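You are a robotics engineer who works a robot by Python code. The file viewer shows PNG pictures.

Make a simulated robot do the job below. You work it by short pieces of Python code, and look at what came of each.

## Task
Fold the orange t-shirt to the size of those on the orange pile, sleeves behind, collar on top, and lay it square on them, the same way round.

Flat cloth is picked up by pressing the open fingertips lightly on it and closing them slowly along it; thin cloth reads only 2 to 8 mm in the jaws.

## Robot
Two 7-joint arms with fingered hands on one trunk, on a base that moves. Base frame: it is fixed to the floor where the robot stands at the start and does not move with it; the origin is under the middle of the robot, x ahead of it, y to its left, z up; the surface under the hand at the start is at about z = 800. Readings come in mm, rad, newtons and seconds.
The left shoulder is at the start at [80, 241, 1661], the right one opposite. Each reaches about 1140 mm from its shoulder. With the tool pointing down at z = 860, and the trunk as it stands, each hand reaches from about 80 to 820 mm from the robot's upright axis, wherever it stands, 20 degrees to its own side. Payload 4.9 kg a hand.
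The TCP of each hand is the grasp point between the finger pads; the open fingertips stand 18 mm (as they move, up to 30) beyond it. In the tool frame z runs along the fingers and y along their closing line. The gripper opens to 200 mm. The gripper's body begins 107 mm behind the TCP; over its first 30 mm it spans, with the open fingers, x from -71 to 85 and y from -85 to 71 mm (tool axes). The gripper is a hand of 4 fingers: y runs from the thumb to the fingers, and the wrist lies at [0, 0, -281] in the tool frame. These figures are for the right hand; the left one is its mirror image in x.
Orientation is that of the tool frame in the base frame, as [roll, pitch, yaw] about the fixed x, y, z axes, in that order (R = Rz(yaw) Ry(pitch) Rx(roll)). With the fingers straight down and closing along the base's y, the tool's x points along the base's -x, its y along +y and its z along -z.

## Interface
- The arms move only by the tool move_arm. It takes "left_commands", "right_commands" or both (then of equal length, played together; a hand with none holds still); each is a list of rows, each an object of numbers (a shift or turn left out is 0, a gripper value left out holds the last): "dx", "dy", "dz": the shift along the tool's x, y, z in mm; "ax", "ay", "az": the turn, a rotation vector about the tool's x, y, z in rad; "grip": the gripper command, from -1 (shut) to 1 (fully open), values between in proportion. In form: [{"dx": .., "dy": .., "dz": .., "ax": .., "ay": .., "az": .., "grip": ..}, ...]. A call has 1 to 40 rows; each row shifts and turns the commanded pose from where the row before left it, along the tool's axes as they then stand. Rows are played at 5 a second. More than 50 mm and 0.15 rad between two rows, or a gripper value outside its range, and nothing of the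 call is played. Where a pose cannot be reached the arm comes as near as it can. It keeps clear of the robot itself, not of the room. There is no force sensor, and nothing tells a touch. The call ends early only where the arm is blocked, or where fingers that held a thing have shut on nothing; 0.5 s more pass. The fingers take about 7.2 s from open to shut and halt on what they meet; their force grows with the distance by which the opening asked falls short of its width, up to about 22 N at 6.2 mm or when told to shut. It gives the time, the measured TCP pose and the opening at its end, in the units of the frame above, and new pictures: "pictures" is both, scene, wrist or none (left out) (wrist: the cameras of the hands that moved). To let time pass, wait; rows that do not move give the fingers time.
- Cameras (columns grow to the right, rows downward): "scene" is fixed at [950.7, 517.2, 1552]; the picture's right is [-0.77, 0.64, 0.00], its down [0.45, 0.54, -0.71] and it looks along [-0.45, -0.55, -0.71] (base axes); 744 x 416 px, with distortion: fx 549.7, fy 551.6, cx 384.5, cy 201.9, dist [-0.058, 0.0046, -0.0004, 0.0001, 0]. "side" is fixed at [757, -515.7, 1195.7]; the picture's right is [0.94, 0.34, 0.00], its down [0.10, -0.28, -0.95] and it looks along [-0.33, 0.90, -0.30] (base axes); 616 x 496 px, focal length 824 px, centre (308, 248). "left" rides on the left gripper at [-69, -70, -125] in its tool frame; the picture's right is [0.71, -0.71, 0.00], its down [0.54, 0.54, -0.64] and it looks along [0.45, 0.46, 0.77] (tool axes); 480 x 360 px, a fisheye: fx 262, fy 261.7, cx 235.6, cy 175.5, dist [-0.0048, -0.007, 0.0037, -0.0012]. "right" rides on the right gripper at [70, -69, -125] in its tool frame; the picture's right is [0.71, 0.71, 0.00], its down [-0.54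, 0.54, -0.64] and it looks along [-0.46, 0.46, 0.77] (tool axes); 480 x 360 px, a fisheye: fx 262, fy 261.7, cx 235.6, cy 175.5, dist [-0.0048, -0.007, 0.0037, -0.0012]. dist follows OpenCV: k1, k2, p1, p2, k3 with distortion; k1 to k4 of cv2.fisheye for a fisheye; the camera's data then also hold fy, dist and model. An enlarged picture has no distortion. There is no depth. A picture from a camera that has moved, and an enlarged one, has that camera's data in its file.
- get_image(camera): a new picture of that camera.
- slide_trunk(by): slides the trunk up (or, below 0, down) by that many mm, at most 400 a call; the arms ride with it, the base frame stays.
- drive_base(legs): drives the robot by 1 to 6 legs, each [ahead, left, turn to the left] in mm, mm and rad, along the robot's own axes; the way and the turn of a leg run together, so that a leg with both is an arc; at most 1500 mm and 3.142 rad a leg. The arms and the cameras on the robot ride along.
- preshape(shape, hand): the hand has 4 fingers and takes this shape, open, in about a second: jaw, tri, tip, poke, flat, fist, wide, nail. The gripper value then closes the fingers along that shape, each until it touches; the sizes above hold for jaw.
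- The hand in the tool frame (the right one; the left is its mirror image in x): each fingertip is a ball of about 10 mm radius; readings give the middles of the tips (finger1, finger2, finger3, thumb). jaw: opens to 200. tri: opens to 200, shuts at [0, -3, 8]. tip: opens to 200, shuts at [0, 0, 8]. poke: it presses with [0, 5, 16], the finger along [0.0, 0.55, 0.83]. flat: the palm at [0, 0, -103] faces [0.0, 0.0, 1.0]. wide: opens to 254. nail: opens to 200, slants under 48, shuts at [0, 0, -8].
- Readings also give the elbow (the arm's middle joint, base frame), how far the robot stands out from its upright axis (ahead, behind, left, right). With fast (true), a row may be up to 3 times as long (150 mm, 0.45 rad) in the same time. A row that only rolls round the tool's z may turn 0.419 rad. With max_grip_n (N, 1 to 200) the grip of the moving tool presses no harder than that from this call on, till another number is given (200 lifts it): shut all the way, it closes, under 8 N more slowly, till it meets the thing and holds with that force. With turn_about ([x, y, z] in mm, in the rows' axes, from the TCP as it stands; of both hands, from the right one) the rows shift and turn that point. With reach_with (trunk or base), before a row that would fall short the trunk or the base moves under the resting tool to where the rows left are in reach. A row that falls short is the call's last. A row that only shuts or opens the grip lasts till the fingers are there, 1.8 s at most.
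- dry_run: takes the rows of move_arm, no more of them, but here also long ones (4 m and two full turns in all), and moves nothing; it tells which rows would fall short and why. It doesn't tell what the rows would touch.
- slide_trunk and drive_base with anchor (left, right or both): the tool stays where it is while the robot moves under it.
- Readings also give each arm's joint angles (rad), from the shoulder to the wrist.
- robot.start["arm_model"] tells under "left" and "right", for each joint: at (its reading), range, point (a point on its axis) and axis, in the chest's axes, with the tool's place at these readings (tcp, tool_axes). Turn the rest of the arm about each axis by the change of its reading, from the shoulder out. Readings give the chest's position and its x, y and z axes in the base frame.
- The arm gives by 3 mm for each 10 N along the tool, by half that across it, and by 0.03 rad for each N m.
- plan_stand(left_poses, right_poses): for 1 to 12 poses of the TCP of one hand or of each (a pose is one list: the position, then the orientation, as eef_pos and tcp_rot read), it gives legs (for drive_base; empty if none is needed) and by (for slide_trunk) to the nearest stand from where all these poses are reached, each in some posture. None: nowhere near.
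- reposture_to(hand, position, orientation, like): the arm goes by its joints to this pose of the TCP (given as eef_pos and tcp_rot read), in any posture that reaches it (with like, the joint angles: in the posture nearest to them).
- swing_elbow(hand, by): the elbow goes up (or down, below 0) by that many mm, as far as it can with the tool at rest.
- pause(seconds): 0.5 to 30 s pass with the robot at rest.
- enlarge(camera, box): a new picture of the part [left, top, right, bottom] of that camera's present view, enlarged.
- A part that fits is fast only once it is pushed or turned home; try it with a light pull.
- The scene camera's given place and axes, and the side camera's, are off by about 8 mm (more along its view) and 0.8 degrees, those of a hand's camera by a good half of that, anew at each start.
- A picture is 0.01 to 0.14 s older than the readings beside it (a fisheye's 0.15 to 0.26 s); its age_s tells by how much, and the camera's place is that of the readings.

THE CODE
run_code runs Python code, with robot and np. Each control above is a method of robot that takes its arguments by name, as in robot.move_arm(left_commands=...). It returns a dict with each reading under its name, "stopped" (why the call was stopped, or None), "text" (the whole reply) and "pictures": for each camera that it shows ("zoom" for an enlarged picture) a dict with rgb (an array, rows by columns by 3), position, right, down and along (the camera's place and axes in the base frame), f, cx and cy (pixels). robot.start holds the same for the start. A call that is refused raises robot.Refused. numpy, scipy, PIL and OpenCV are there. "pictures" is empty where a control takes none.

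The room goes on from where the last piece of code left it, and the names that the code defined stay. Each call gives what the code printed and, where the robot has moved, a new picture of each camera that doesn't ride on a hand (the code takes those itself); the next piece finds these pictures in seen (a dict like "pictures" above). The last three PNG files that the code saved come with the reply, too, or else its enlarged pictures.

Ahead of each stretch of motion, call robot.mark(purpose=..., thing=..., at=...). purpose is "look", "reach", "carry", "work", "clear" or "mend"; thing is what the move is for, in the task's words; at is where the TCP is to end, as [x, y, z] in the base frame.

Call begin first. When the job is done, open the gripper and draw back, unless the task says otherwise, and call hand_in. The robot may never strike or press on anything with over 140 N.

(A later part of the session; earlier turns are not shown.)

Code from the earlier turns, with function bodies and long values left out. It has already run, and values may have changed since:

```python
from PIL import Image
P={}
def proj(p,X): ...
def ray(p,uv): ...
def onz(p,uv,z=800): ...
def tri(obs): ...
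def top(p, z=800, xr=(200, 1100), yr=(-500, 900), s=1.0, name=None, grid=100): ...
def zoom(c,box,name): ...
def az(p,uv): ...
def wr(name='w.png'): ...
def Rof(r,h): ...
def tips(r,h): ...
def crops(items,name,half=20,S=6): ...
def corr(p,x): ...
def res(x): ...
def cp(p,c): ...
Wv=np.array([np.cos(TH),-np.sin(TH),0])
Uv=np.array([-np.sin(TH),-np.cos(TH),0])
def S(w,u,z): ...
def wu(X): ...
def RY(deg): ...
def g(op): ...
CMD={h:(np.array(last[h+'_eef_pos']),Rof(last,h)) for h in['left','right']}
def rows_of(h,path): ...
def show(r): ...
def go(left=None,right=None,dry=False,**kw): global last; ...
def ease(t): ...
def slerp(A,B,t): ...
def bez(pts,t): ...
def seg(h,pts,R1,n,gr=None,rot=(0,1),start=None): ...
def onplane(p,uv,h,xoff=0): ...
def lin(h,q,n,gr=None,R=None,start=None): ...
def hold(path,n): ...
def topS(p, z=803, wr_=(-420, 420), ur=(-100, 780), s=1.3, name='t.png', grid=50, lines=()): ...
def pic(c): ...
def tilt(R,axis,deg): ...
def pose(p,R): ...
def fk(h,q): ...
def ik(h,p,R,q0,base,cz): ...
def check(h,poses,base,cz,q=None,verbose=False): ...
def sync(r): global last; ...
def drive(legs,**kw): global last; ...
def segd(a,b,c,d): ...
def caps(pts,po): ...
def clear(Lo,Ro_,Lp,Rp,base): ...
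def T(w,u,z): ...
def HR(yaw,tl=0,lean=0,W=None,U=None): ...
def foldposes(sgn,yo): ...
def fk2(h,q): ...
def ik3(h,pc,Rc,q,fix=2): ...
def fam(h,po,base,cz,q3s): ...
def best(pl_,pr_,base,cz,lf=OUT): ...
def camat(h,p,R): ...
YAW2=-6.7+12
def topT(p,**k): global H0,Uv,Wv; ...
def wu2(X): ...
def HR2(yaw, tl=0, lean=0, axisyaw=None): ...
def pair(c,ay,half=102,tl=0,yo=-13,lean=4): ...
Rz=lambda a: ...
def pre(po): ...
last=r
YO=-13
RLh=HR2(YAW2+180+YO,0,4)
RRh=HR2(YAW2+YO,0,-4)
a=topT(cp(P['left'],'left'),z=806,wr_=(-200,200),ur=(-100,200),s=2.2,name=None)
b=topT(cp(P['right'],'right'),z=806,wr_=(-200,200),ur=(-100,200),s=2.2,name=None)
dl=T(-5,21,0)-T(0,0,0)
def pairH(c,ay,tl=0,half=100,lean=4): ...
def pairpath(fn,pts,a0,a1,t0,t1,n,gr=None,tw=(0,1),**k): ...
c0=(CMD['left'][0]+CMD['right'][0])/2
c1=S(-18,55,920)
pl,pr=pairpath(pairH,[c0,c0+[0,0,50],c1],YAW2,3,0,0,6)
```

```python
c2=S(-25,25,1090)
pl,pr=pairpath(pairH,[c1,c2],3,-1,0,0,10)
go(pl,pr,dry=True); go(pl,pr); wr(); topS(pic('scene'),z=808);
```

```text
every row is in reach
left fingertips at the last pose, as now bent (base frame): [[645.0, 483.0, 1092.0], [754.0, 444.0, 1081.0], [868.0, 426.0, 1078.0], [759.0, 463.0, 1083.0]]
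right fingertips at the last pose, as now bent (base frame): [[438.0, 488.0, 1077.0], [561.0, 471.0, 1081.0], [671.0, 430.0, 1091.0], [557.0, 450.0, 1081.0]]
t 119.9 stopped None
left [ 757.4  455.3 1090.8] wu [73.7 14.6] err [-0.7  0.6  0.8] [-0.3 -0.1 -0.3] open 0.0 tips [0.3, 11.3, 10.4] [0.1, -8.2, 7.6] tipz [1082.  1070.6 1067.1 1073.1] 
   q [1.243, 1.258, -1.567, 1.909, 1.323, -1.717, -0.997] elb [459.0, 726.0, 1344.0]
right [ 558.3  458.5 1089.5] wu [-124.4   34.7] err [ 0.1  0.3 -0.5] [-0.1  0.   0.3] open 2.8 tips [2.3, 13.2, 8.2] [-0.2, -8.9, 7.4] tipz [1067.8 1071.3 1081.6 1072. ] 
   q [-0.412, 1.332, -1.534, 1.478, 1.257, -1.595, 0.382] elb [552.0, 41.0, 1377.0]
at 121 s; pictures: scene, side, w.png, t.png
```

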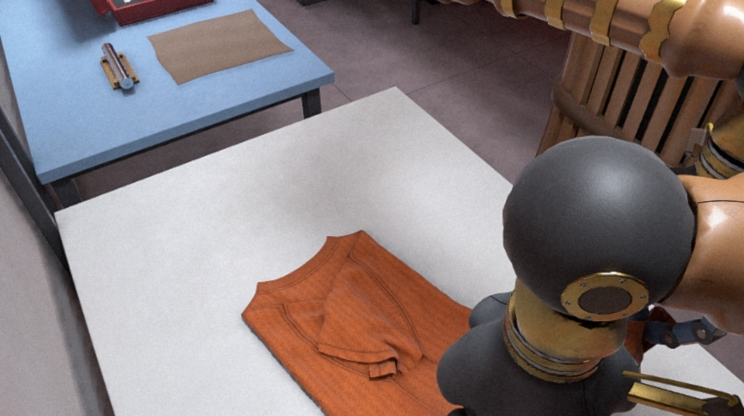

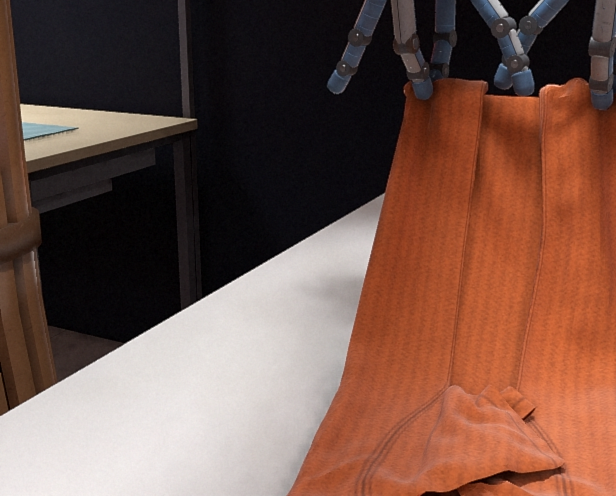

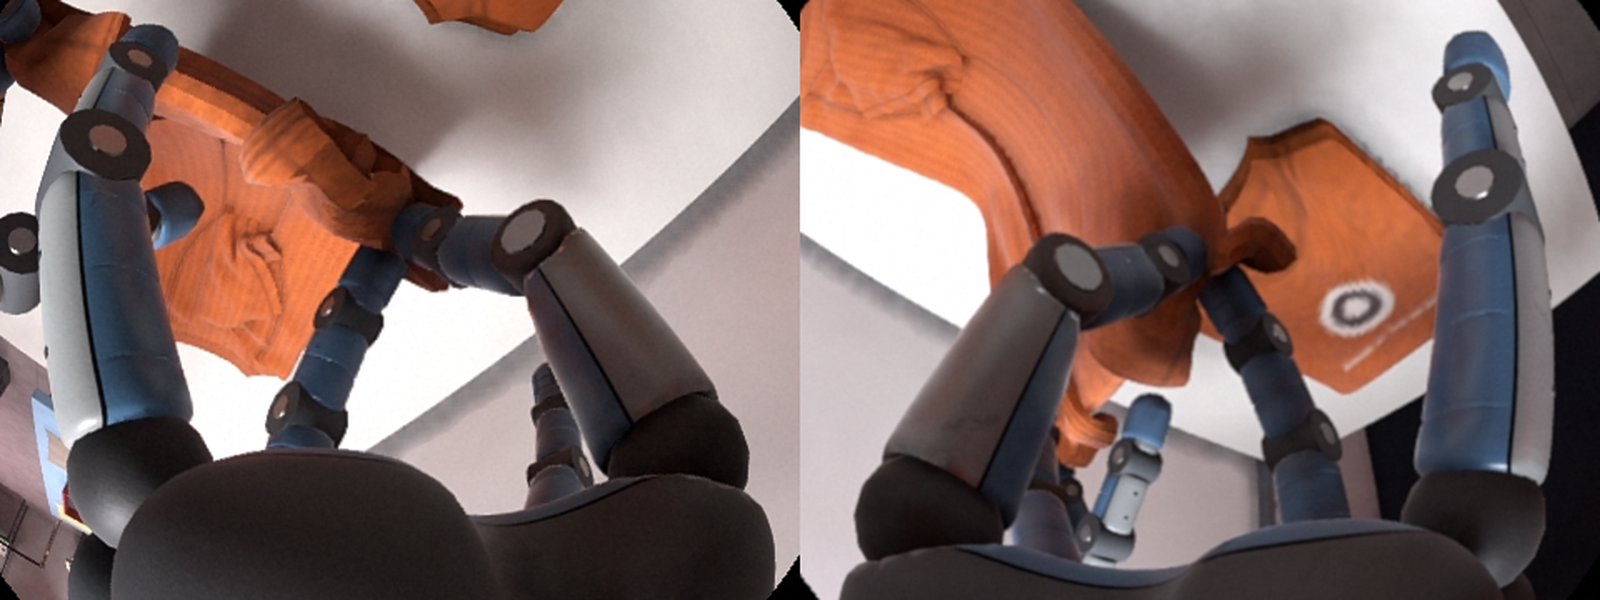

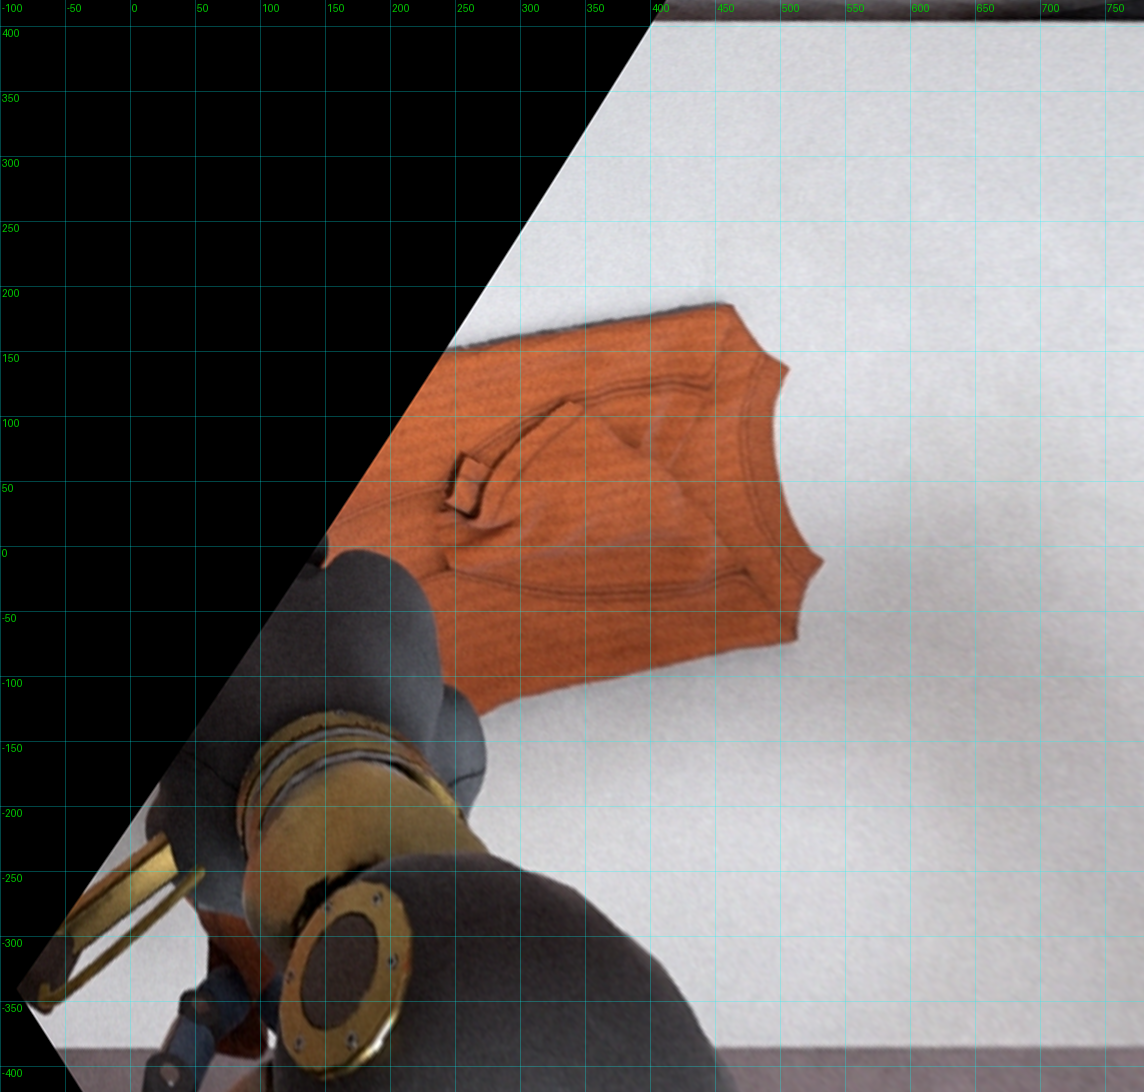

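```python
A2=np.radians(10.5)
W2=np.cos(A2)*Wv-np.sin(A2)*Uv; U2=np.cos(A2)*Uv+np.sin(A2)*Wv; YAW2=-6.7+10.5
H2=S(62.5,520,0)-695*U2
print(wu2(c2))
c3=T(-4,600,868)
pl,pr=pairpath(pairH,[c2,T(-4,360,1090),T(-4,465,975),c3],-1,YAW2,0,28,22,tw=(.3,1))
go(pl,pr,dry=True)
l,r_=pairH(T(-4,635,842),YAW2,30); go(pl+[l+(None,)],pr+[r_+(None,)],dry=True)
```

```text
[  4.2 192.3]
every row is in reach
left fingertips at the last pose, as now bent (base frame): [[662.0, 70.0, 882.0], [774.0, 50.0, 855.0], [889.0, 46.0, 845.0], [777.0, 67.0, 866.0]]
right fingertips at the last pose, as now bent (base frame): [[456.0, 64.0, 870.0], [580.0, 57.0, 867.0], [693.0, 26.0, 857.0], [577.0, 38.0, 858.0]]
every row is in reach
left fingertips at the last pose, as now bent (base frame): [[664.0, 35.0, 857.0], [776.0, 16.0, 829.0], [891.0, 12.0, 819.0], [779.0, 32.0, 840.0]]
right fingertips at the last pose, as now bent (base frame): [[459.0, 29.0, 845.0], [582.0, 22.0, 841.0], [695.0, -9.0, 830.0], [579.0, 4.0, 832.0]]
at 125 s; pictures: scene, side
```

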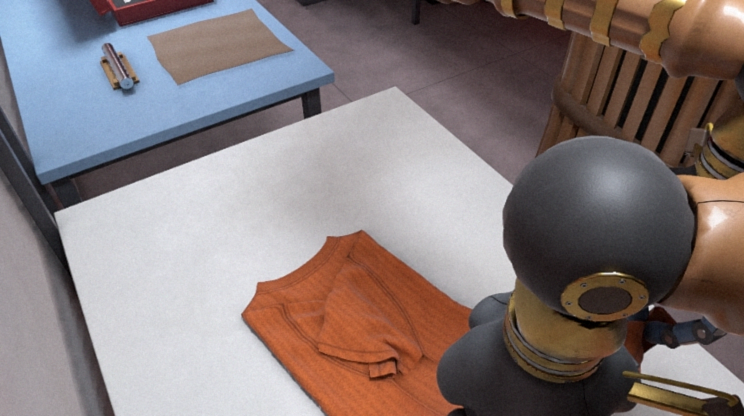

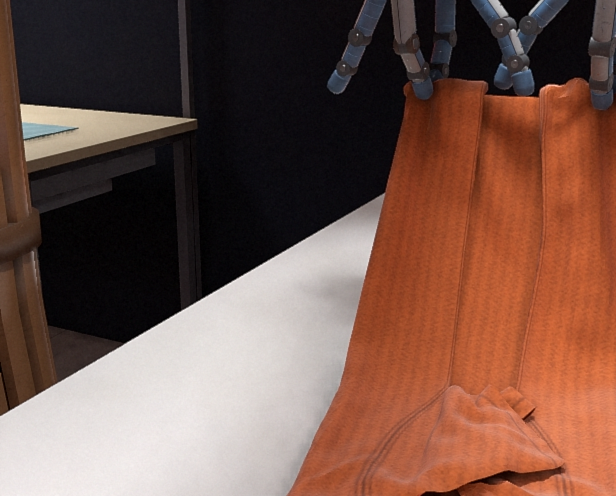

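```python
go(pl,pr); wr()
a=topT(pic('scene'),z=812,wr_=(-200,200),ur=(280,760),s=1.6,name=None,lines=(-137,137)); b=topT(cp(P['right'],'right'),z=812,wr_=(-200,200),ur=(280,760),s=1.6,name=None,lines=(-137,137))
Image.fromarray(np.hstack([a,b])).save('t.png')
```

```text
t 134.4 stopped None
left [776.6  54.8 868.4] wu [139.5 410.1] err [-0.2 -1.   0.4] [ 0.1 -0.4 -0.3] open 0.0 tips [0.0, 10.2, 9.2] [0.1, -8.2, 7.6] tipz [871.2 845.7 835.  855.4] 
   q [-0.012, 1.096, -1.646, 0.885, 1.119, -1.7, -0.559] elb [603.0, 259.0, 1274.0]
right [578.4  41.7 868.2] wu [-55.8 446.3] err [ 1.2 -0.9  0.2] [-0.2 -0.1  0.1] open 2.1 tips [1.3, 13.7, 8.5] [0.2, -6.8, 7.4] tipz [860.4 857.2 847.9 848.5] 
   q [0.876, 1.112, -2.138, 1.936, 1.131, -0.824, -0.379] elb [367.0, -424.0, 1263.0]
at 134 s; pictures: scene, side, w.png, t.png
```

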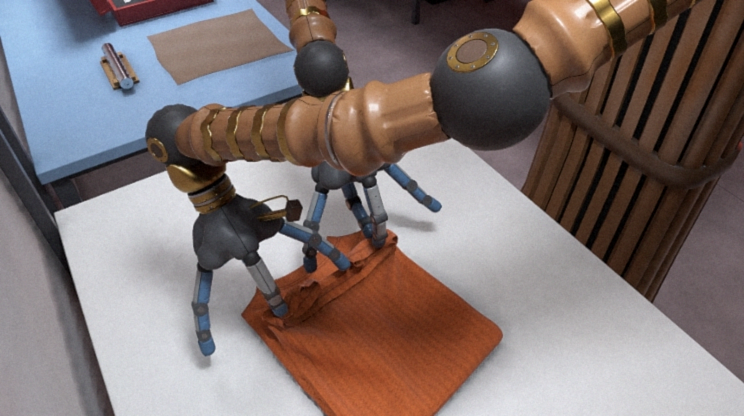

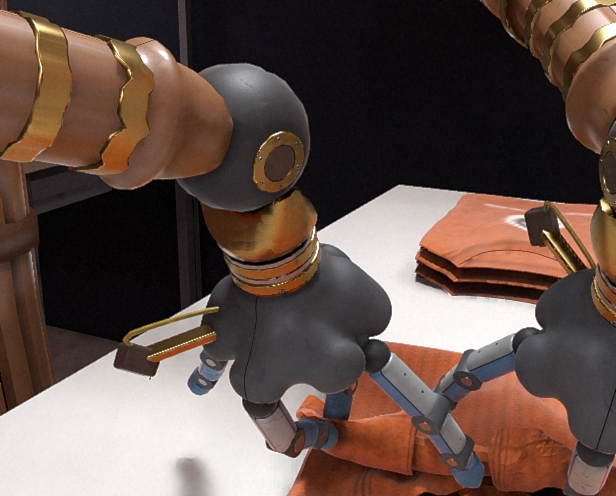

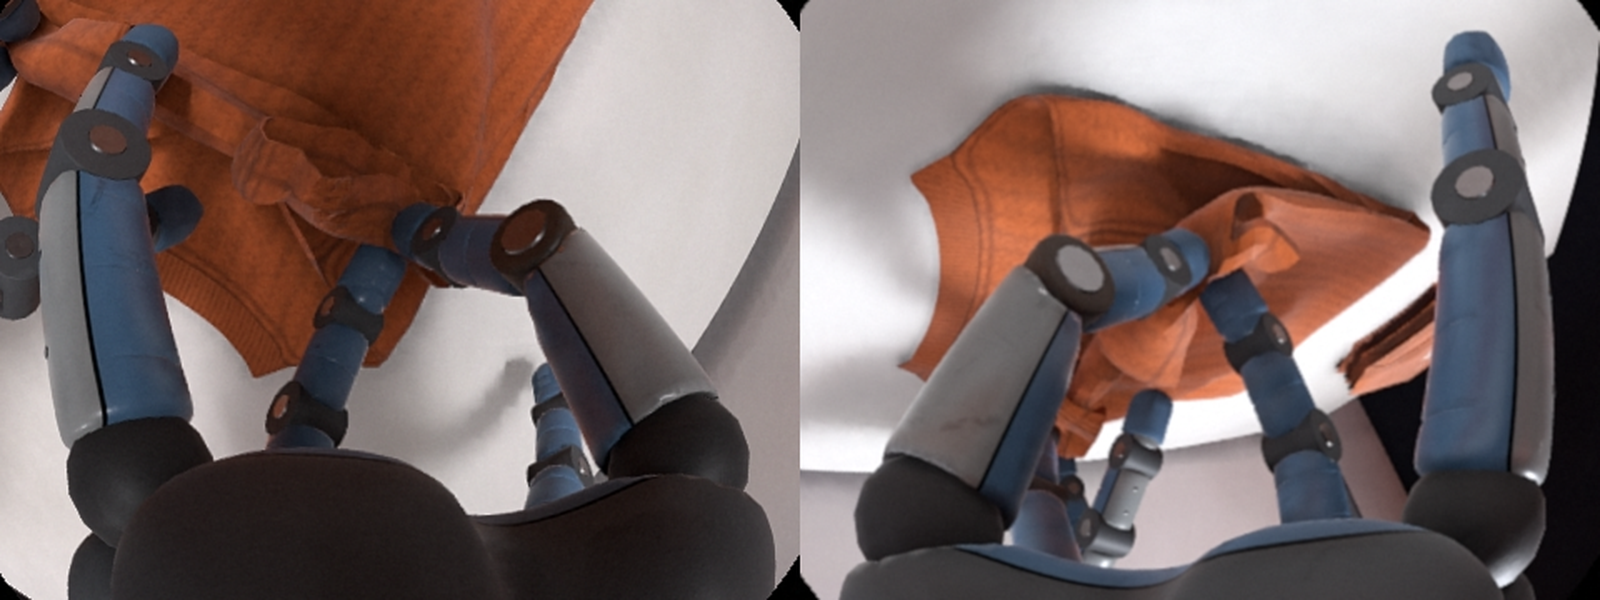

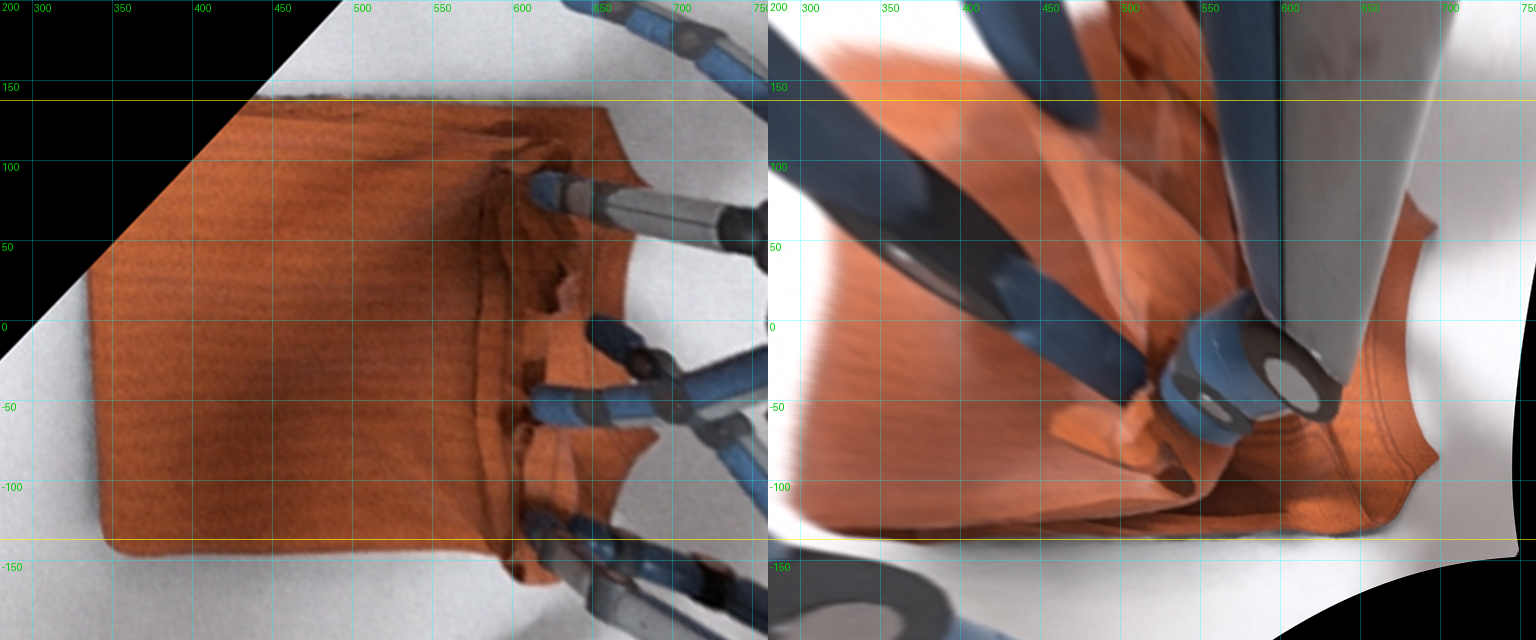

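```python
c4=T(-4,655,843)
pl,pr=pairpath(pairH,[c3,c4],YAW2,YAW2-2,28,30,5)
go(pl,pr,dry=True); go(pl,pr)
robot.mark(purpose='clear',thing='hem of the t-shirt',at=T(96,670,880).tolist())
pl,pr=pairpath(pairH,[c4,T(-4,668,845)],YAW2-2,YAW2-2,30,30,5,gr=g(26))
go(pl,pr); wr()
a=topT(pic('scene'),z=812,wr_=(-200,200),ur=(280,760),s=2,name='t.png',lines=(-137,137)); B=zoom('side',[270,320,616,496],'z2.png')
```

```text
left hand would fall short: row 5 (row 5: the arm is stretched; short by 5.0 mm and 0.0 rad; the last pose is in reach with the trunk moved by -50.0 mm; with reach_with the robot looks for a place from which the rows are in reach)
left fingertips at the last pose, as now bent (base frame): [[666.0, 15.0, 858.0], [777.0, -7.0, 830.0], [892.0, -15.0, 820.0], [781.0, 9.0, 841.0]]
right fingertips at the last pose, as now bent (base frame): [[461.0, 17.0, 846.0], [584.0, 7.0, 842.0], [696.0, -29.0, 831.0], [581.0, -12.0, 833.0]]
t 136.0 stopped None
left [780.3  -1.7 845.4] wu [149.8 465.8] err [-0.3  0.9  2.4] [-0.5 -0.1 -0. ] open 0.0 tips [0.0, 10.2, 9.2] [0.1, -8.2, 7.6] tipz [849.4 822.6 810.9 832.6] 
   q [-0.525, 1.103, -1.581, 0.049, 1.25, -1.525, -0.92] elb [501.0, 84.0, 1279.0]
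right [581.  -10.  843.1] wu [-47.2 497.3] err [ 0.3 -1.2  0.1] [-0.2  0.2  0.1] open 2.1 tips [1.3, 13.7, 8.5] [0.2, -6.8, 7.4] tipz [836.8 832.6 821.5 823.3] 
   q [0.972, 1.117, -2.187, 1.871, 1.236, -0.744, -0.541] elb [335.0, -446.0, 1264.0]
time: 136.0
left_eef_pos: [780.3, -1.7, 845.4]
left_tcp_rot: [-2.648, 0.169, -0.134]
left_opening: 0.0
left_shape: tip
left_fingertips: [[-116.7, 0.1, 6.4], [0.0, 10.2, 9.2], [115.0, -0.5, 6.2], [0.1, -8.2, 7.6]]
left_joint angles: [-0.525, 1.103, -1.581, 0.049, 1.25, -1.525, -0.92]
left_elbow: [501.0, 84.0, 1279.0]
left hand out of reach, approached as far as the arm can: row 5 (row 5: the arm is stretched; short by 5.0 mm and 0.0 rad)
right_eef_pos: [581.0, -10.0, 843.1]
right_tcp_rot: [2.62, -0.056, 2.943]
right_opening: 2.1
right_shape: tip
right_fingertips: [[124.1, -0.7, 3.3], [1.3, 13.7, 8.5], [-115.7, -0.2, 5.8], [0.2, -6.8, 7.4]]
right_joint angles: [0.972, 1.117, -2.187, 1.871, 1.236, -0.744, -0.541]
right_elbow: [335.0, -446.0, 1264.0]
left joints allow a turn about the tool's z of: [2.094, -3.84]
right joints allow a turn about the tool's z of: [4.189, -2.967]
trunk travel left (down, up): [-499.0, 341.0]
robot x, y, heading: [97.7, 147.7, -0.165]
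stands out: [820.0, 300.0, 340.0, 630.0]
chest position: [107.1, 141.9, 1481.2]
chest axes: [[0.986, -0.1667, -0.0043], [0.1667, 0.986, 0.0026], [0.0038, -0.0033, 1.0]]
t 137.4 stopped None
left [781.5  -4.1 845.8] wu [151.2 468.1] err [ 0.  11.4  0.8] [ 0.  -0.4 -0. ] open 25.2 tips [-0.6, 15.8, 3.1] [0.2, -17.4, 5.1] tipz [866.3 825.7 819.6 839.6] 
   q [-0.466, 1.098, -1.499, 0.169, 1.129, -1.562, -0.855] elb [518.0, 101.0, 1279.0]
right [582.4 -18.  844.5] wu [-44.9 505.1] err [ 0.8  3.8 -0.5] [-0.3  0.2  0.1] open 25.9 tips [-0.7, 22.5, 8.2] [-0.8, -23.3, 7.9] tipz [854.4 838.5 836.9 816.1] 
   q [0.977, 1.136, -2.192, 1.873, 1.257, -0.737, -0.555] elb [334.0, -450.0, 1270.0]
time: 137.4
left_eef_pos: [781.5, -4.1, 845.8]
left_tcp_rot: [-2.639, 0.166, -0.133]
left_opening: 25.2
left_shape: tip
left_fingertips: [[-139.8, -0.4, -8.3], [-0.6, 15.8, 3.1], [137.4, -0.1, -7.5], [0.2, -17.4, 5.1]]
left_joint angles: [-0.466, 1.098, -1.499, 0.169, 1.129, -1.562, -0.855]
left_elbow: [518.0, 101.0, 1279.0]
left hand out of reach, approached as far as the arm can: row 3 (row 3: the arm is stretched; short by 5.0 mm and 0.0 rad)
right_eef_pos: [582.4, -18.0, 844.5]
right_tcp_rot: [2.622, -0.056, 2.943]
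right_opening: 25.9
right_shape: tip
right_fingertips: [[146.2, 0.6, -13.2], [-0.7, 22.5, 8.2], [-145.8, -0.3, -12.4], [-0.8, -23.3, 7.9]]
right_joint angles: [0.977, 1.136, -2.192, 1.873, 1.257, -0.737, -0.555]
right_elbow: [334.0, -450.0, 1270.0]
left joints allow a turn about the tool's z of: [2.094, -3.84]
right joints allow a turn about the tool's z of: [4.189, -2.793]
trunk travel left (down, up): [-499.0, 341.0]
robot x, y, heading: [97.7, 147.8, -0.165]
stands out: [840.0, 300.0, 340.0, 630.0]
chest position: [108.0, 142.6, 1480.1]
chest axes: [[0.986, -0.1667, -0.0048], [0.1667, 0.986, 0.002], [0.0044, -0.0028, 1.0]]
z2.png (496, 616, 3) {'position': array([ 757. , -515.7, 1195.7]), 'right': array([0.94 , 0.342, 0.   ]), 'down': array([ 0.104, -0.284, -0.953]), 'along': array([-0.326,  0.896, -0.302]), 'f': np.float64(1467.5), 'cx': np.float64(67.7), 'cy': np.float64(54.5), 'age_s': np.float64(0.062)}
at 138 s; pictures: scene, side, w.png, t.png, z2.png
```

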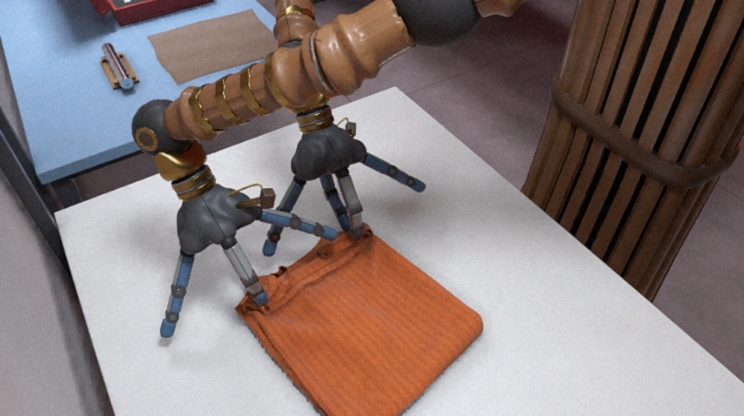

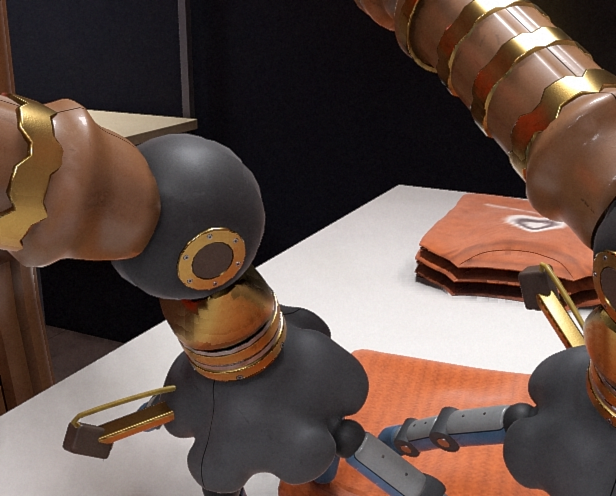

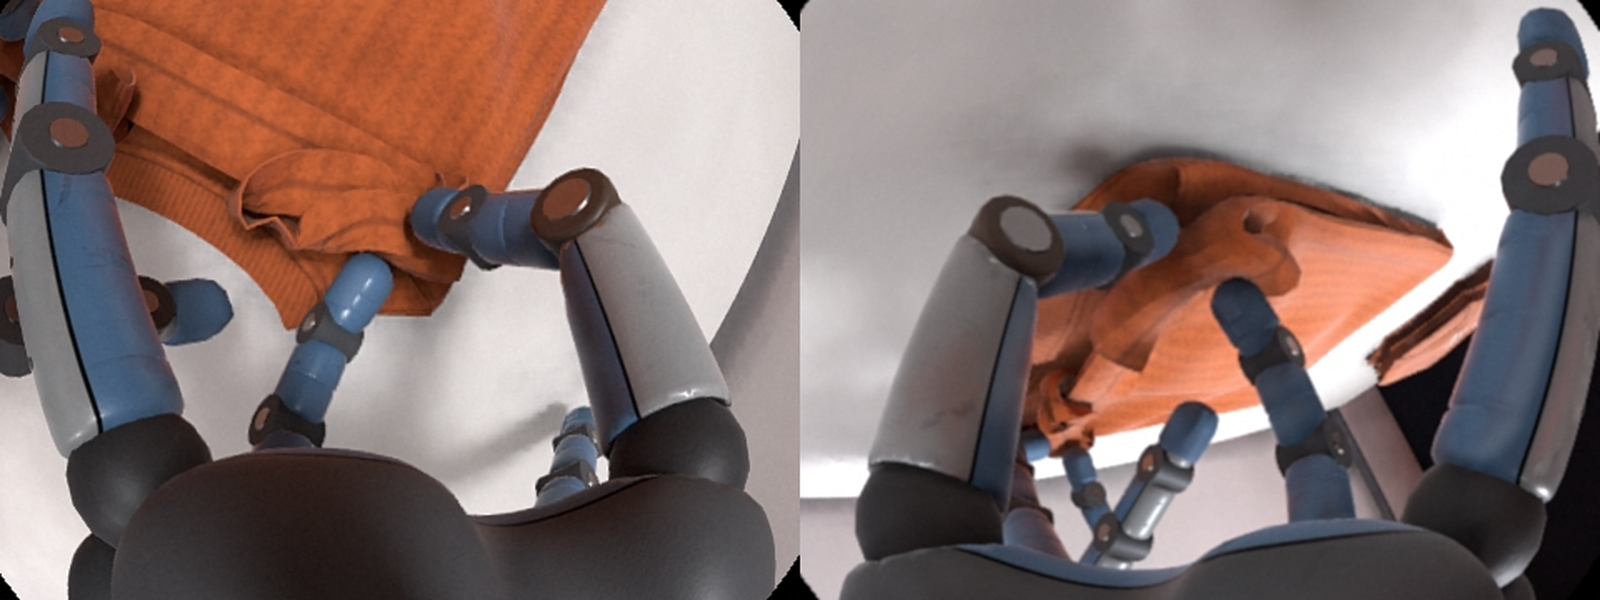

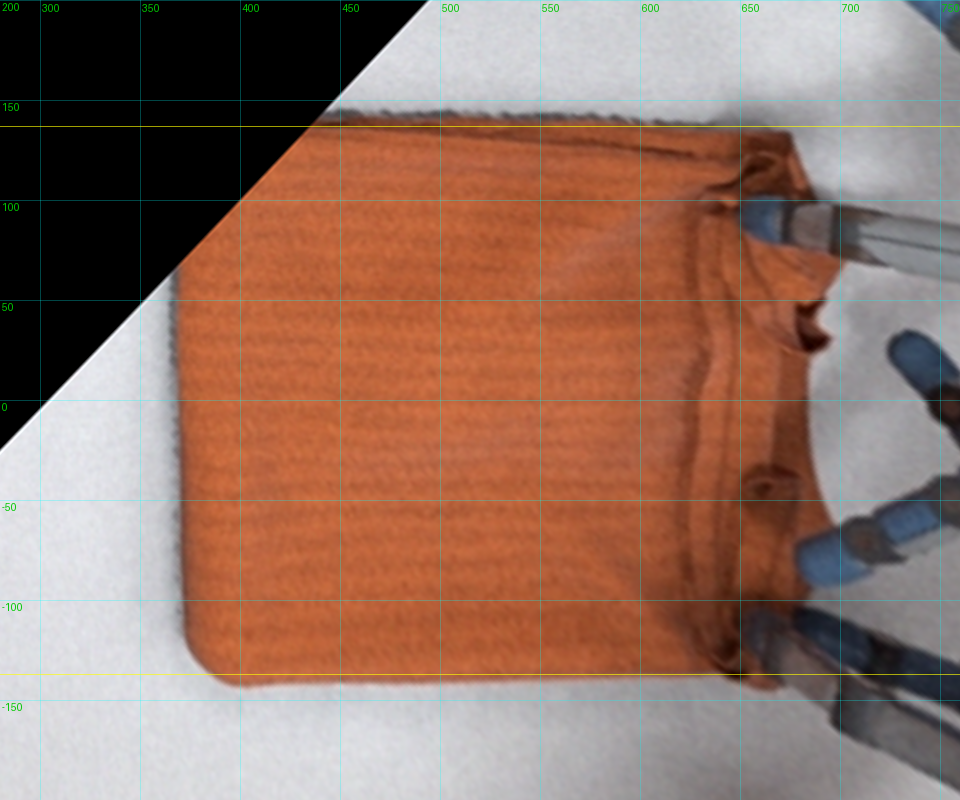

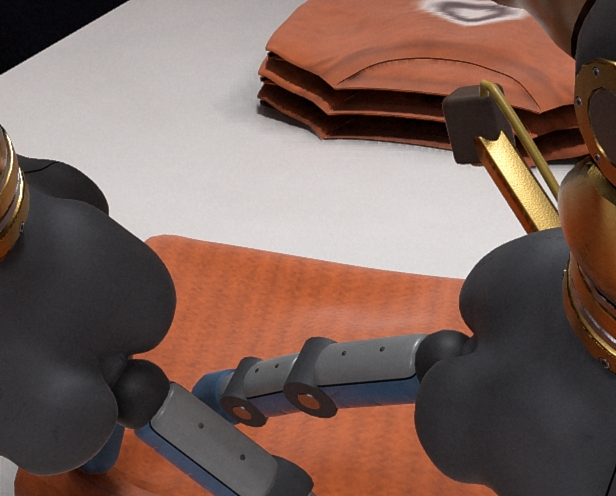

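```python
sync(last)
def pairG(c,ay,tl=0,half=102,lean=4,yo=-13,ry=0):
    # ay: direction from the right hand to the left hand; tl>0: wrists lean to the side 90 deg clockwise of ay
    a=np.radians(ay); W=np.array([np.cos(a),np.sin(a),0]); c=np.asarray(c,float)
    return (c+half*W,HR2(ay+180+yo,tl,lean,ay)),(c-half*W,HR2(ay+ry+yo,tl,-lean,ay))
for yo,ry in[(-13,0),(13,180)]:
  print('yo',yo,'ry',ry)
  for b,cz in[((98,148,-.165),1480),((98,148,-.165),1620),((110,300,0),1480),((110,300,0),1620)]:
    print(' start',b,cz,*[best(*pairG(c,ay,yo=yo,ry=ry),b,cz) for c,ay in[((665,275,828),2),((640,300,1210),2),((640,300,1210),45),((640,300,1210),90)]])
  for b in[(160,620,0),(160,720,0),(130,620,.25),(130,720,.25),(110,700,.45)]:
    print(' end',b,*[best(*pairG(c,ay,tl,yo=yo,ry=ry),b,cz) for c,ay,tl,cz in[((660,520,1250),135,0,1650),((668,520,1250),178,0,1650),((675,690,1050),178,15,1650),((675,690,1050),178,15,1500),((681,865,880),178,28,1500)]])
```

```text
yo -13 ry 0
 start (98, 148, -0.165) 1480 77[0.62,0.61|-0.8,0.2] 77[0.32,0.33|-0.6,0.5] 77[0.36,0.38|0.1,-0.4] 77[0.25,0.42|0.9,-1.4]
 start (98, 148, -0.165) 1620 46[0.68,0.71|-1.1,-0.1] 77[0.59,0.61|-0.6,0.5] 77[0.53,0.57|0.0,-0.4] 77[0.30,0.67|0.8,-1.4]
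 start (110, 300, 0) 1480 77[0.55,0.47|-0.8,0.2] 77[0.34,0.20|-0.4,0.5] 77[0.38,0.17|0.3,-0.4] 77[0.36,0.36|1.2,-1.5]
 start (110, 300, 0) 1620 77[0.35,0.47|-0.9,-0.1] 77[0.64,0.25|-0.5,0.5] 77[0.66,0.22|0.3,-0.5] 77[0.41,0.41|1.2,-1.5]
 end (160, 620, 0) 77[0.28,0.50|2.4,-2.5] 77[0.15,0.10|-2.8,2.9] 77[0.17,0.11|1.1,2.9] R-- R--
 end (160, 720, 0) 77[0.46,0.30|2.5,-2.7] 77[0.11,0.16|-2.9,2.8] 77[0.23,0.07|1.9,2.9] R-- 77[0.17,0.13|2.5,2.9]
 end (130, 620, 0.25) 77[0.50,0.44|2.2,-2.5] L-- 77[0.32,0.08|2.7,2.9] R-- R--
 end (130, 720, 0.25) 77[0.65,0.29|2.3,-2.7] L-- 77[0.50,0.10|2.5,2.9] R-- 77[0.47,0.08|2.1,2.8]
 end (110, 700, 0.45) 77[0.63,0.29|2.1,-2.7] 75[0.13,0.10|2.9,2.8] 77[0.47,0.08|2.2,2.9] R-- R--
yo 13 ry 180
 start (98, 148, -0.165) 1480 77[0.62,0.40|-0.4,2.6] R-- 77[0.36,0.38|0.5,2.3] 77[0.25,0.42|1.3,1.3]
 start (98, 148, -0.165) 1620 46[0.68,0.46|-0.7,2.5] R-- 77[0.53,0.57|0.5,2.3] 77[0.30,0.67|1.3,1.3]
 start (110, 300, 0) 1480 77[0.55,0.22|-0.3,1.7] R-- 77[0.38,0.17|0.8,2.2] 77[0.36,0.36|1.7,1.2]
 start (110, 300, 0) 1620 77[0.35,0.56|-0.5,1.7] 77[0.64,0.06|-0.0,-2.9] 77[0.66,0.22|0.7,2.2] 77[0.41,0.41|1.6,1.2]
 end (160, 620, 0) 77[0.11,0.52|2.9,0.2] 77[0.37,0.62|-2.5,-0.5] 77[0.17,0.50|1.6,-0.5] 77[0.12,0.47|-2.8,-0.4] R--
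 end (160, 720, 0) 77[0.15,0.52|2.8,-0.0] 77[0.52,0.60|-2.5,-0.7] 77[0.23,0.47|2.3,-0.4] 77[0.21,0.47|-2.5,-0.4] 77[0.14,0.13|1.7,-0.7]
 end (130, 620, 0.25) 77[0.30,0.44|2.7,0.2] 77[0.30,0.59|-2.7,-0.5] 77[0.17,0.45|2.1,-0.4] 77[0.17,0.47|-2.6,-0.3] R--
 end (130, 720, 0.25) 77[0.29,0.45|2.6,-0.0] 77[0.30,0.56|-2.7,-0.7] 77[0.30,0.47|2.5,-0.4] 77[0.30,0.47|-2.7,-0.3] 77[0.41,0.43|2.6,-0.5]
 end (110, 700, 0.45) 77[0.42,0.29|2.6,-0.0] 77[0.13,0.43|-2.9,-0.7] 77[0.34,0.47|2.5,-0.3] 77[0.15,0.47|2.8,-0.3] 77[0.67,0.47|2.3,-0.4]
at 138 s; pictures: none, as the robot has not moved
```

```python
robot.mark(purpose='reach',thing='fold of the folded t-shirt',at=T(100,385,826).tolist())
cpk=T(-2,385,870)
Lk,Rk=pairG(cpk,YAW2,-8,half=100,lean=2,yo=-25)
up=np.array([0,0,1.])
pl=seg('left',[CMD['left'][0]+70*up-5*U2,CMD['left'][0]+90*up-40*U2,Lk[0]+50*up,Lk[0]],Lk[1],18,g(42),rot=(0.1,0.9))
pr=seg('right',[CMD['right'][0]+70*up-5*U2,CMD['right'][0]+90*up-40*U2,Rk[0]+50*up,Rk[0]],Rk[1],18,g(42),rot=(0.1,0.9))
go(pl,pr,dry=True)
for yo in[-40,-48]:
  for b in[(160,620,0),(160,700,0),(130,680,.25)]:
    print(' end',yo,b,*[best(*pairG(c,ay,tl,yo=yo),b,cz) for c,ay,tl,cz in[((660,520,1250),135,0,1620),((668,520,1250),178,0,1620),((675,690,1050),178,15,1620),((675,690,1050),178,15,1480),((681,865,880),178,28,1480)]])
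```

```text
every row is in reach
left fingertips at the last pose, as now bent (base frame): [[627.0, 327.0, 879.0], [754.0, 251.0, 866.0], [897.0, 222.0, 887.0], [770.0, 293.0, 860.0]]
right fingertips at the last pose, as now bent (base frame): [[428.0, 311.0, 870.0], [573.0, 278.0, 860.0], [700.0, 208.0, 897.0], [557.0, 235.0, 865.0]]
 end -40 (160, 620, 0) 77[0.26,0.50|2.0,-2.0] 77[0.12,0.27|2.9,-2.7] 77[0.17,0.38|2.8,-2.6] 77[0.09,0.40|2.1,-2.6] R--
 end -40 (160, 700, 0) 77[0.40,0.49|2.1,-2.2] 77[0.18,0.15|2.8,-2.9] 77[0.37,0.38|2.4,-2.6] 77[0.17,0.39|2.5,-2.6] 77[0.17,0.08|2.0,-2.9]
 end -40 (130, 680, 0.25) 77[0.56,0.42|1.8,-2.2] 77[0.34,0.19|2.7,-2.8] 77[0.49,0.44|2.0,-2.6] 77[0.37,0.44|2.4,-2.5] 77[0.47,0.27|1.6,-2.7]
 end -48 (160, 620, 0) 77[0.26,0.50|1.9,-1.9] 77[0.26,0.41|2.7,-2.6] 77[0.17,0.47|2.7,-2.5] 77[0.09,0.47|2.0,-2.5] R--
 end -48 (160, 700, 0) 77[0.40,0.49|1.9,-2.0] 77[0.25,0.29|2.8,-2.7] 77[0.37,0.47|2.3,-2.5] 77[0.17,0.45|2.3,-2.5] 77[0.17,0.08|1.9,-2.8]
 end -48 (130, 680, 0.25) 77[0.56,0.42|1.7,-2.0] 77[0.48,0.33|2.5,-2.7] 77[0.49,0.47|1.8,-2.4] 77[0.37,0.44|2.2,-2.4] 77[0.47,0.32|1.5,-2.6]
at 138 s; pictures: scene, side
```

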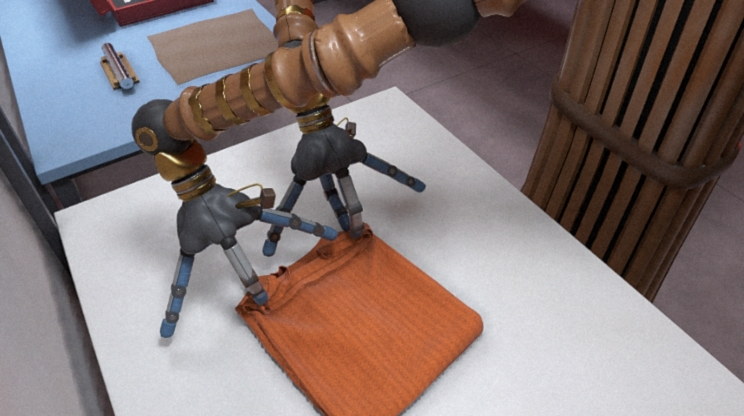

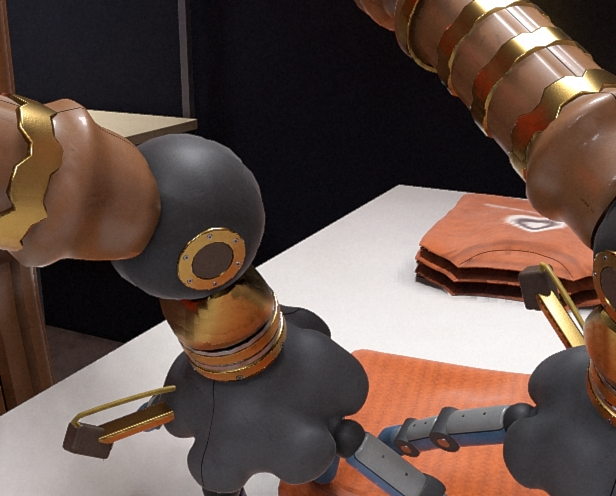

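```python
go(pl,pr); wr()
a=topT(pic('scene'),z=812,wr_=(-200,200),ur=(280,760),s=1.6,name=None,lines=(-137,137)); b=topT(cp(P['left'],'left'),z=812,wr_=(-200,200),ur=(280,760),s=1.6,name=None,lines=(-137,137))
Image.fromarray(np.hstack([a,b])).save('t.png'); B=zoom('side',[250,300,616,496],'z2.png')
print([wu2(x) for h in['left','right'] for x in tips(last,h)])
```

```text
t 142.6 stopped None
left [761.4 272.  870.9] wu [ 99.1 196.2] err [-3.1  1.5  0.9] [-0.4 -0.2 -0.1] open 40.9 tips [-0.2, 29.8, 8.4] [-1.0, -31.0, 7.8] tipz [868.3 856.9 877.9 848.6] 
   q [1.007, 1.016, -1.82, 1.679, 1.089, -1.309, -1.009] elb [501.0, 623.0, 1237.0]
right [564.9 257.5 871.1] wu [-94.4 233.5] err [-0.1  0.3  1.1] [ 0.3 -0.  -0.1] open 41.6 tips [-0.4, 30.5, 8.3] [0.0, -31.2, 8.5] tipz [861.1 849.7 886.4 856. ] 
   q [-0.051, 1.058, -1.819, 1.607, 0.993, -1.504, 0.415] elb [527.0, -109.0, 1253.0]
z2.png (496, 616, 3) {'position': array([ 757. , -515.7, 1195.7]), 'right': array([0.94 , 0.342, 0.   ]), 'down': array([ 0.104, -0.284, -0.953]), 'along': array([-0.326,  0.896, -0.302]), 'f': np.float64(1387.3), 'cx': np.float64(97.6), 'cy': np.float64(78.6), 'age_s': np.float64(0.095)}
[array([-36.9, 319.5]), array([ 81.9, 411. ]), array([226.4, 443.8]), array([107. , 356.3]), array([-234.6,  321.6]), array([-88.5, 358.6]), array([ 29.3, 444. ]), array([-115. ,  413.9])]
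at 143 s; pictures: scene, side, w.png, t.png, z2.png
```

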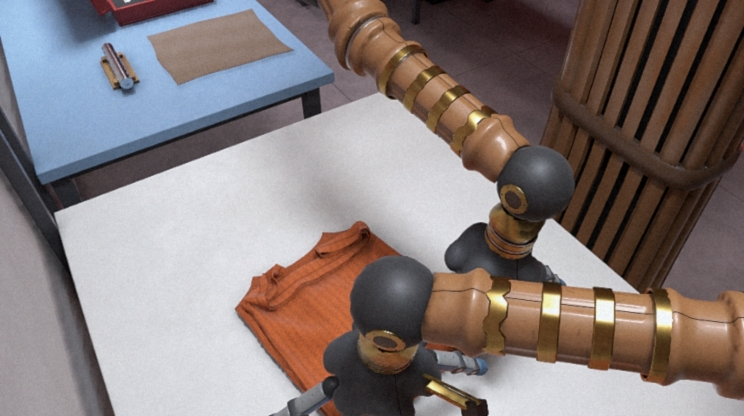

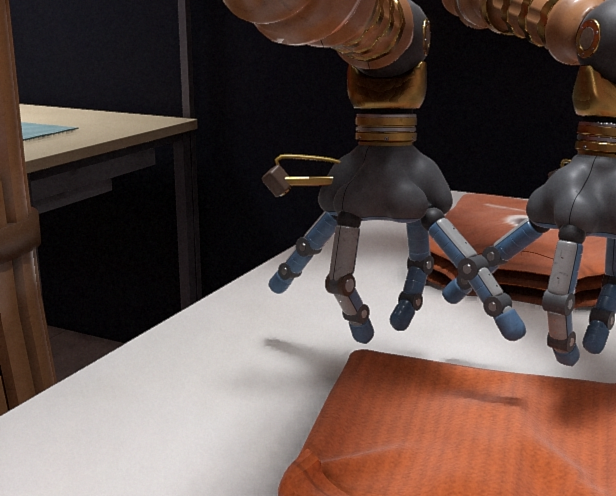

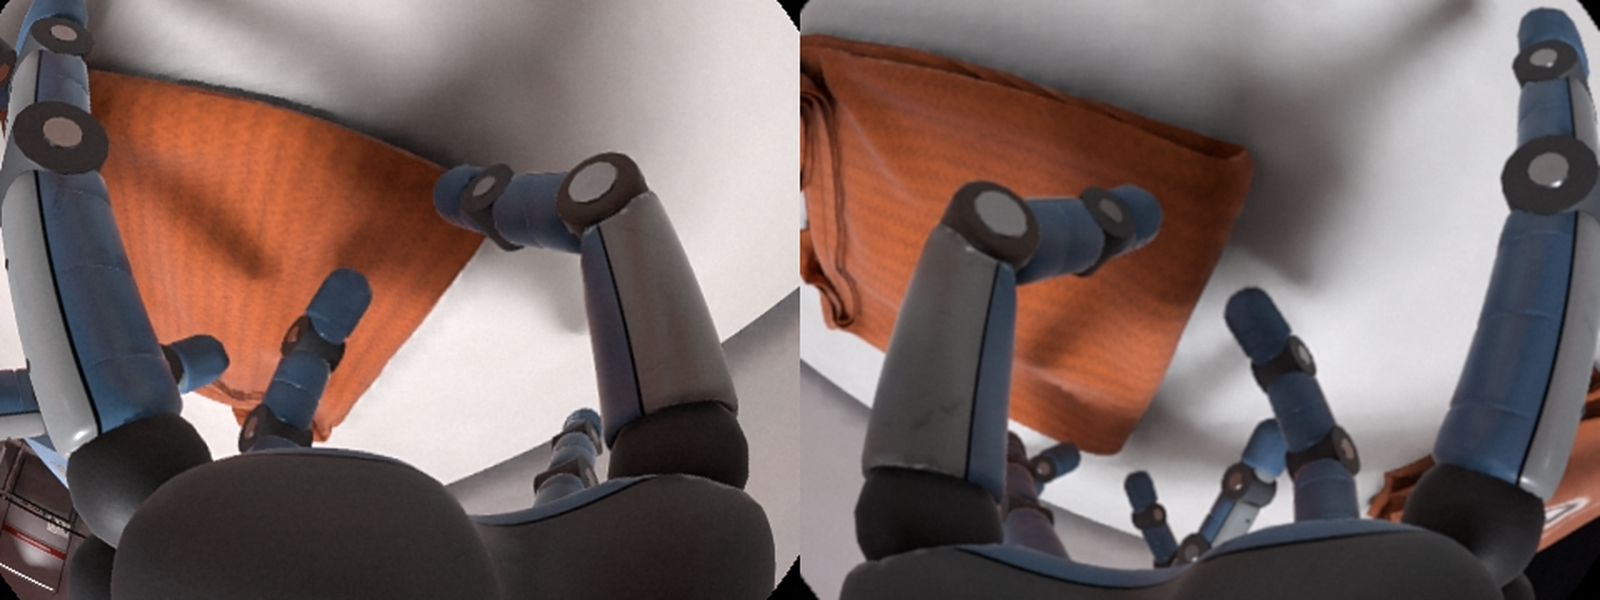

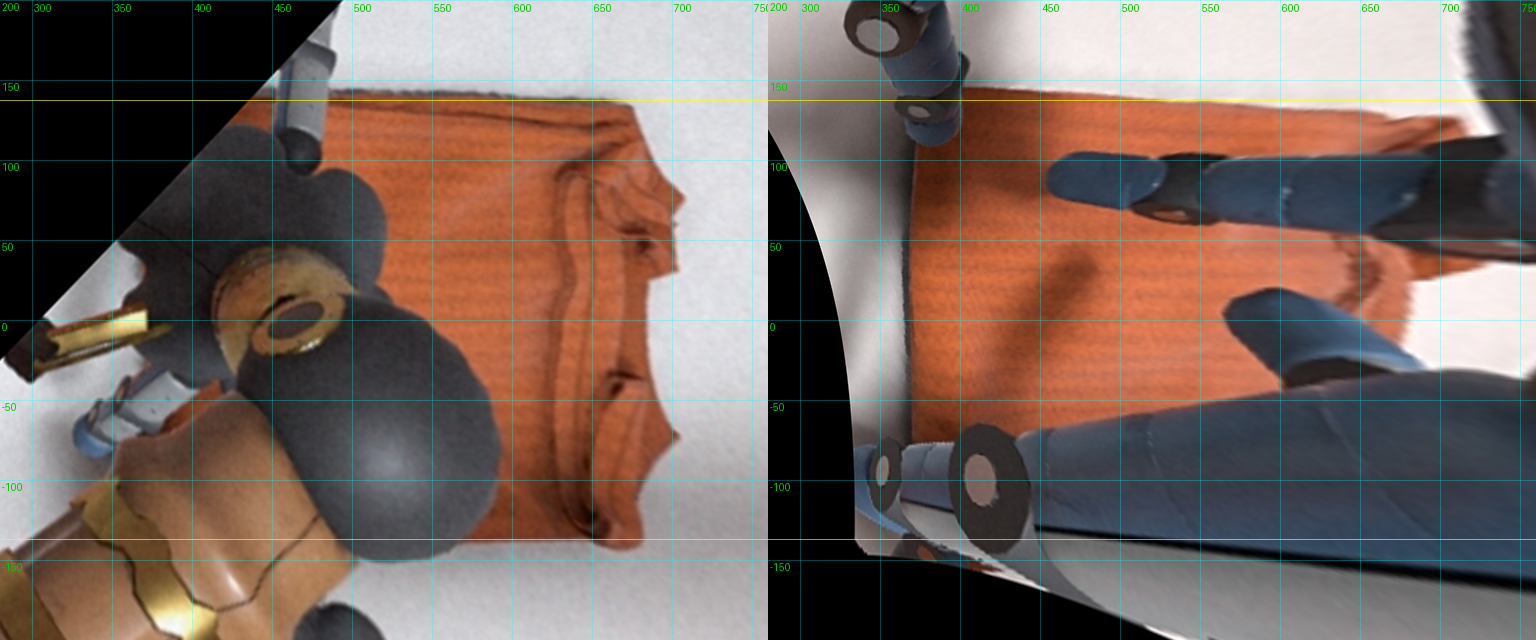

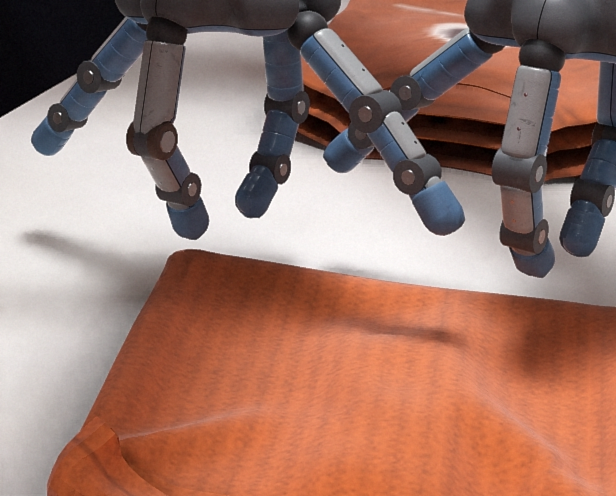

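```python
sync(last)
pl=seg('left',[T(108,386,850),T(108,386,824)],Lk[1],6); pr=seg('right',[T(-89,386,850),T(-89,386,823.5)],Rk[1],6)
go(pl,pr); wr(); B=zoom('side',[300,300,616,450],'z2.png')
print([wu2(x) for h in['left','right'] for x in tips(last,h)])
```

```text
t 144.3 stopped None
left [775.1 270.9 824.4] wu [112.8 195.7] err [0.5 0.8 0.4] [ 0.2  0.  -0.1] open 41.3 tips [-0.2, 29.8, 8.4] [-1.0, -31.0, 7.8] tipz [822.9 810.2 830.4 802.4] 
   q [0.953, 0.972, -1.824, 1.543, 1.07, -1.253, -1.068] elb [506.0, 600.0, 1221.0]
right [578.  256.6 823.8] wu [-81.3 232.9] err [-0.  -0.5  0.3] [-0.3 -0.2 -0. ] open 41.6 tips [-0.4, 30.5, 8.3] [0.4, -30.0, 7.8] tipz [812.8 802.1 840.1 809.5] 
   q [-0.086, 1.023, -1.845, 1.482, 0.97, -1.429, 0.365] elb [518.0, -95.0, 1239.0]
z2.png (496, 616, 3) {'position': array([ 757. , -515.7, 1195.7]), 'right': array([0.94 , 0.342, 0.   ]), 'down': array([ 0.104, -0.284, -0.953]), 'along': array([-0.326,  0.896, -0.302]), 'f': np.float64(1606.8), 'cx': np.float64(15.6), 'cy': np.float64(12.6), 'age_s': np.float64(0.039)}
[array([-23.2, 321.6]), array([ 95.5, 413. ]), array([240.1, 445.9]), array([120.5, 358.1]), array([-221.7,  323.5]), array([-75.5, 360.4]), array([ 42.3, 445.3]), array([-101.8,  414.4])]
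at 145 s; pictures: scene, side, w.png, z2.png
```

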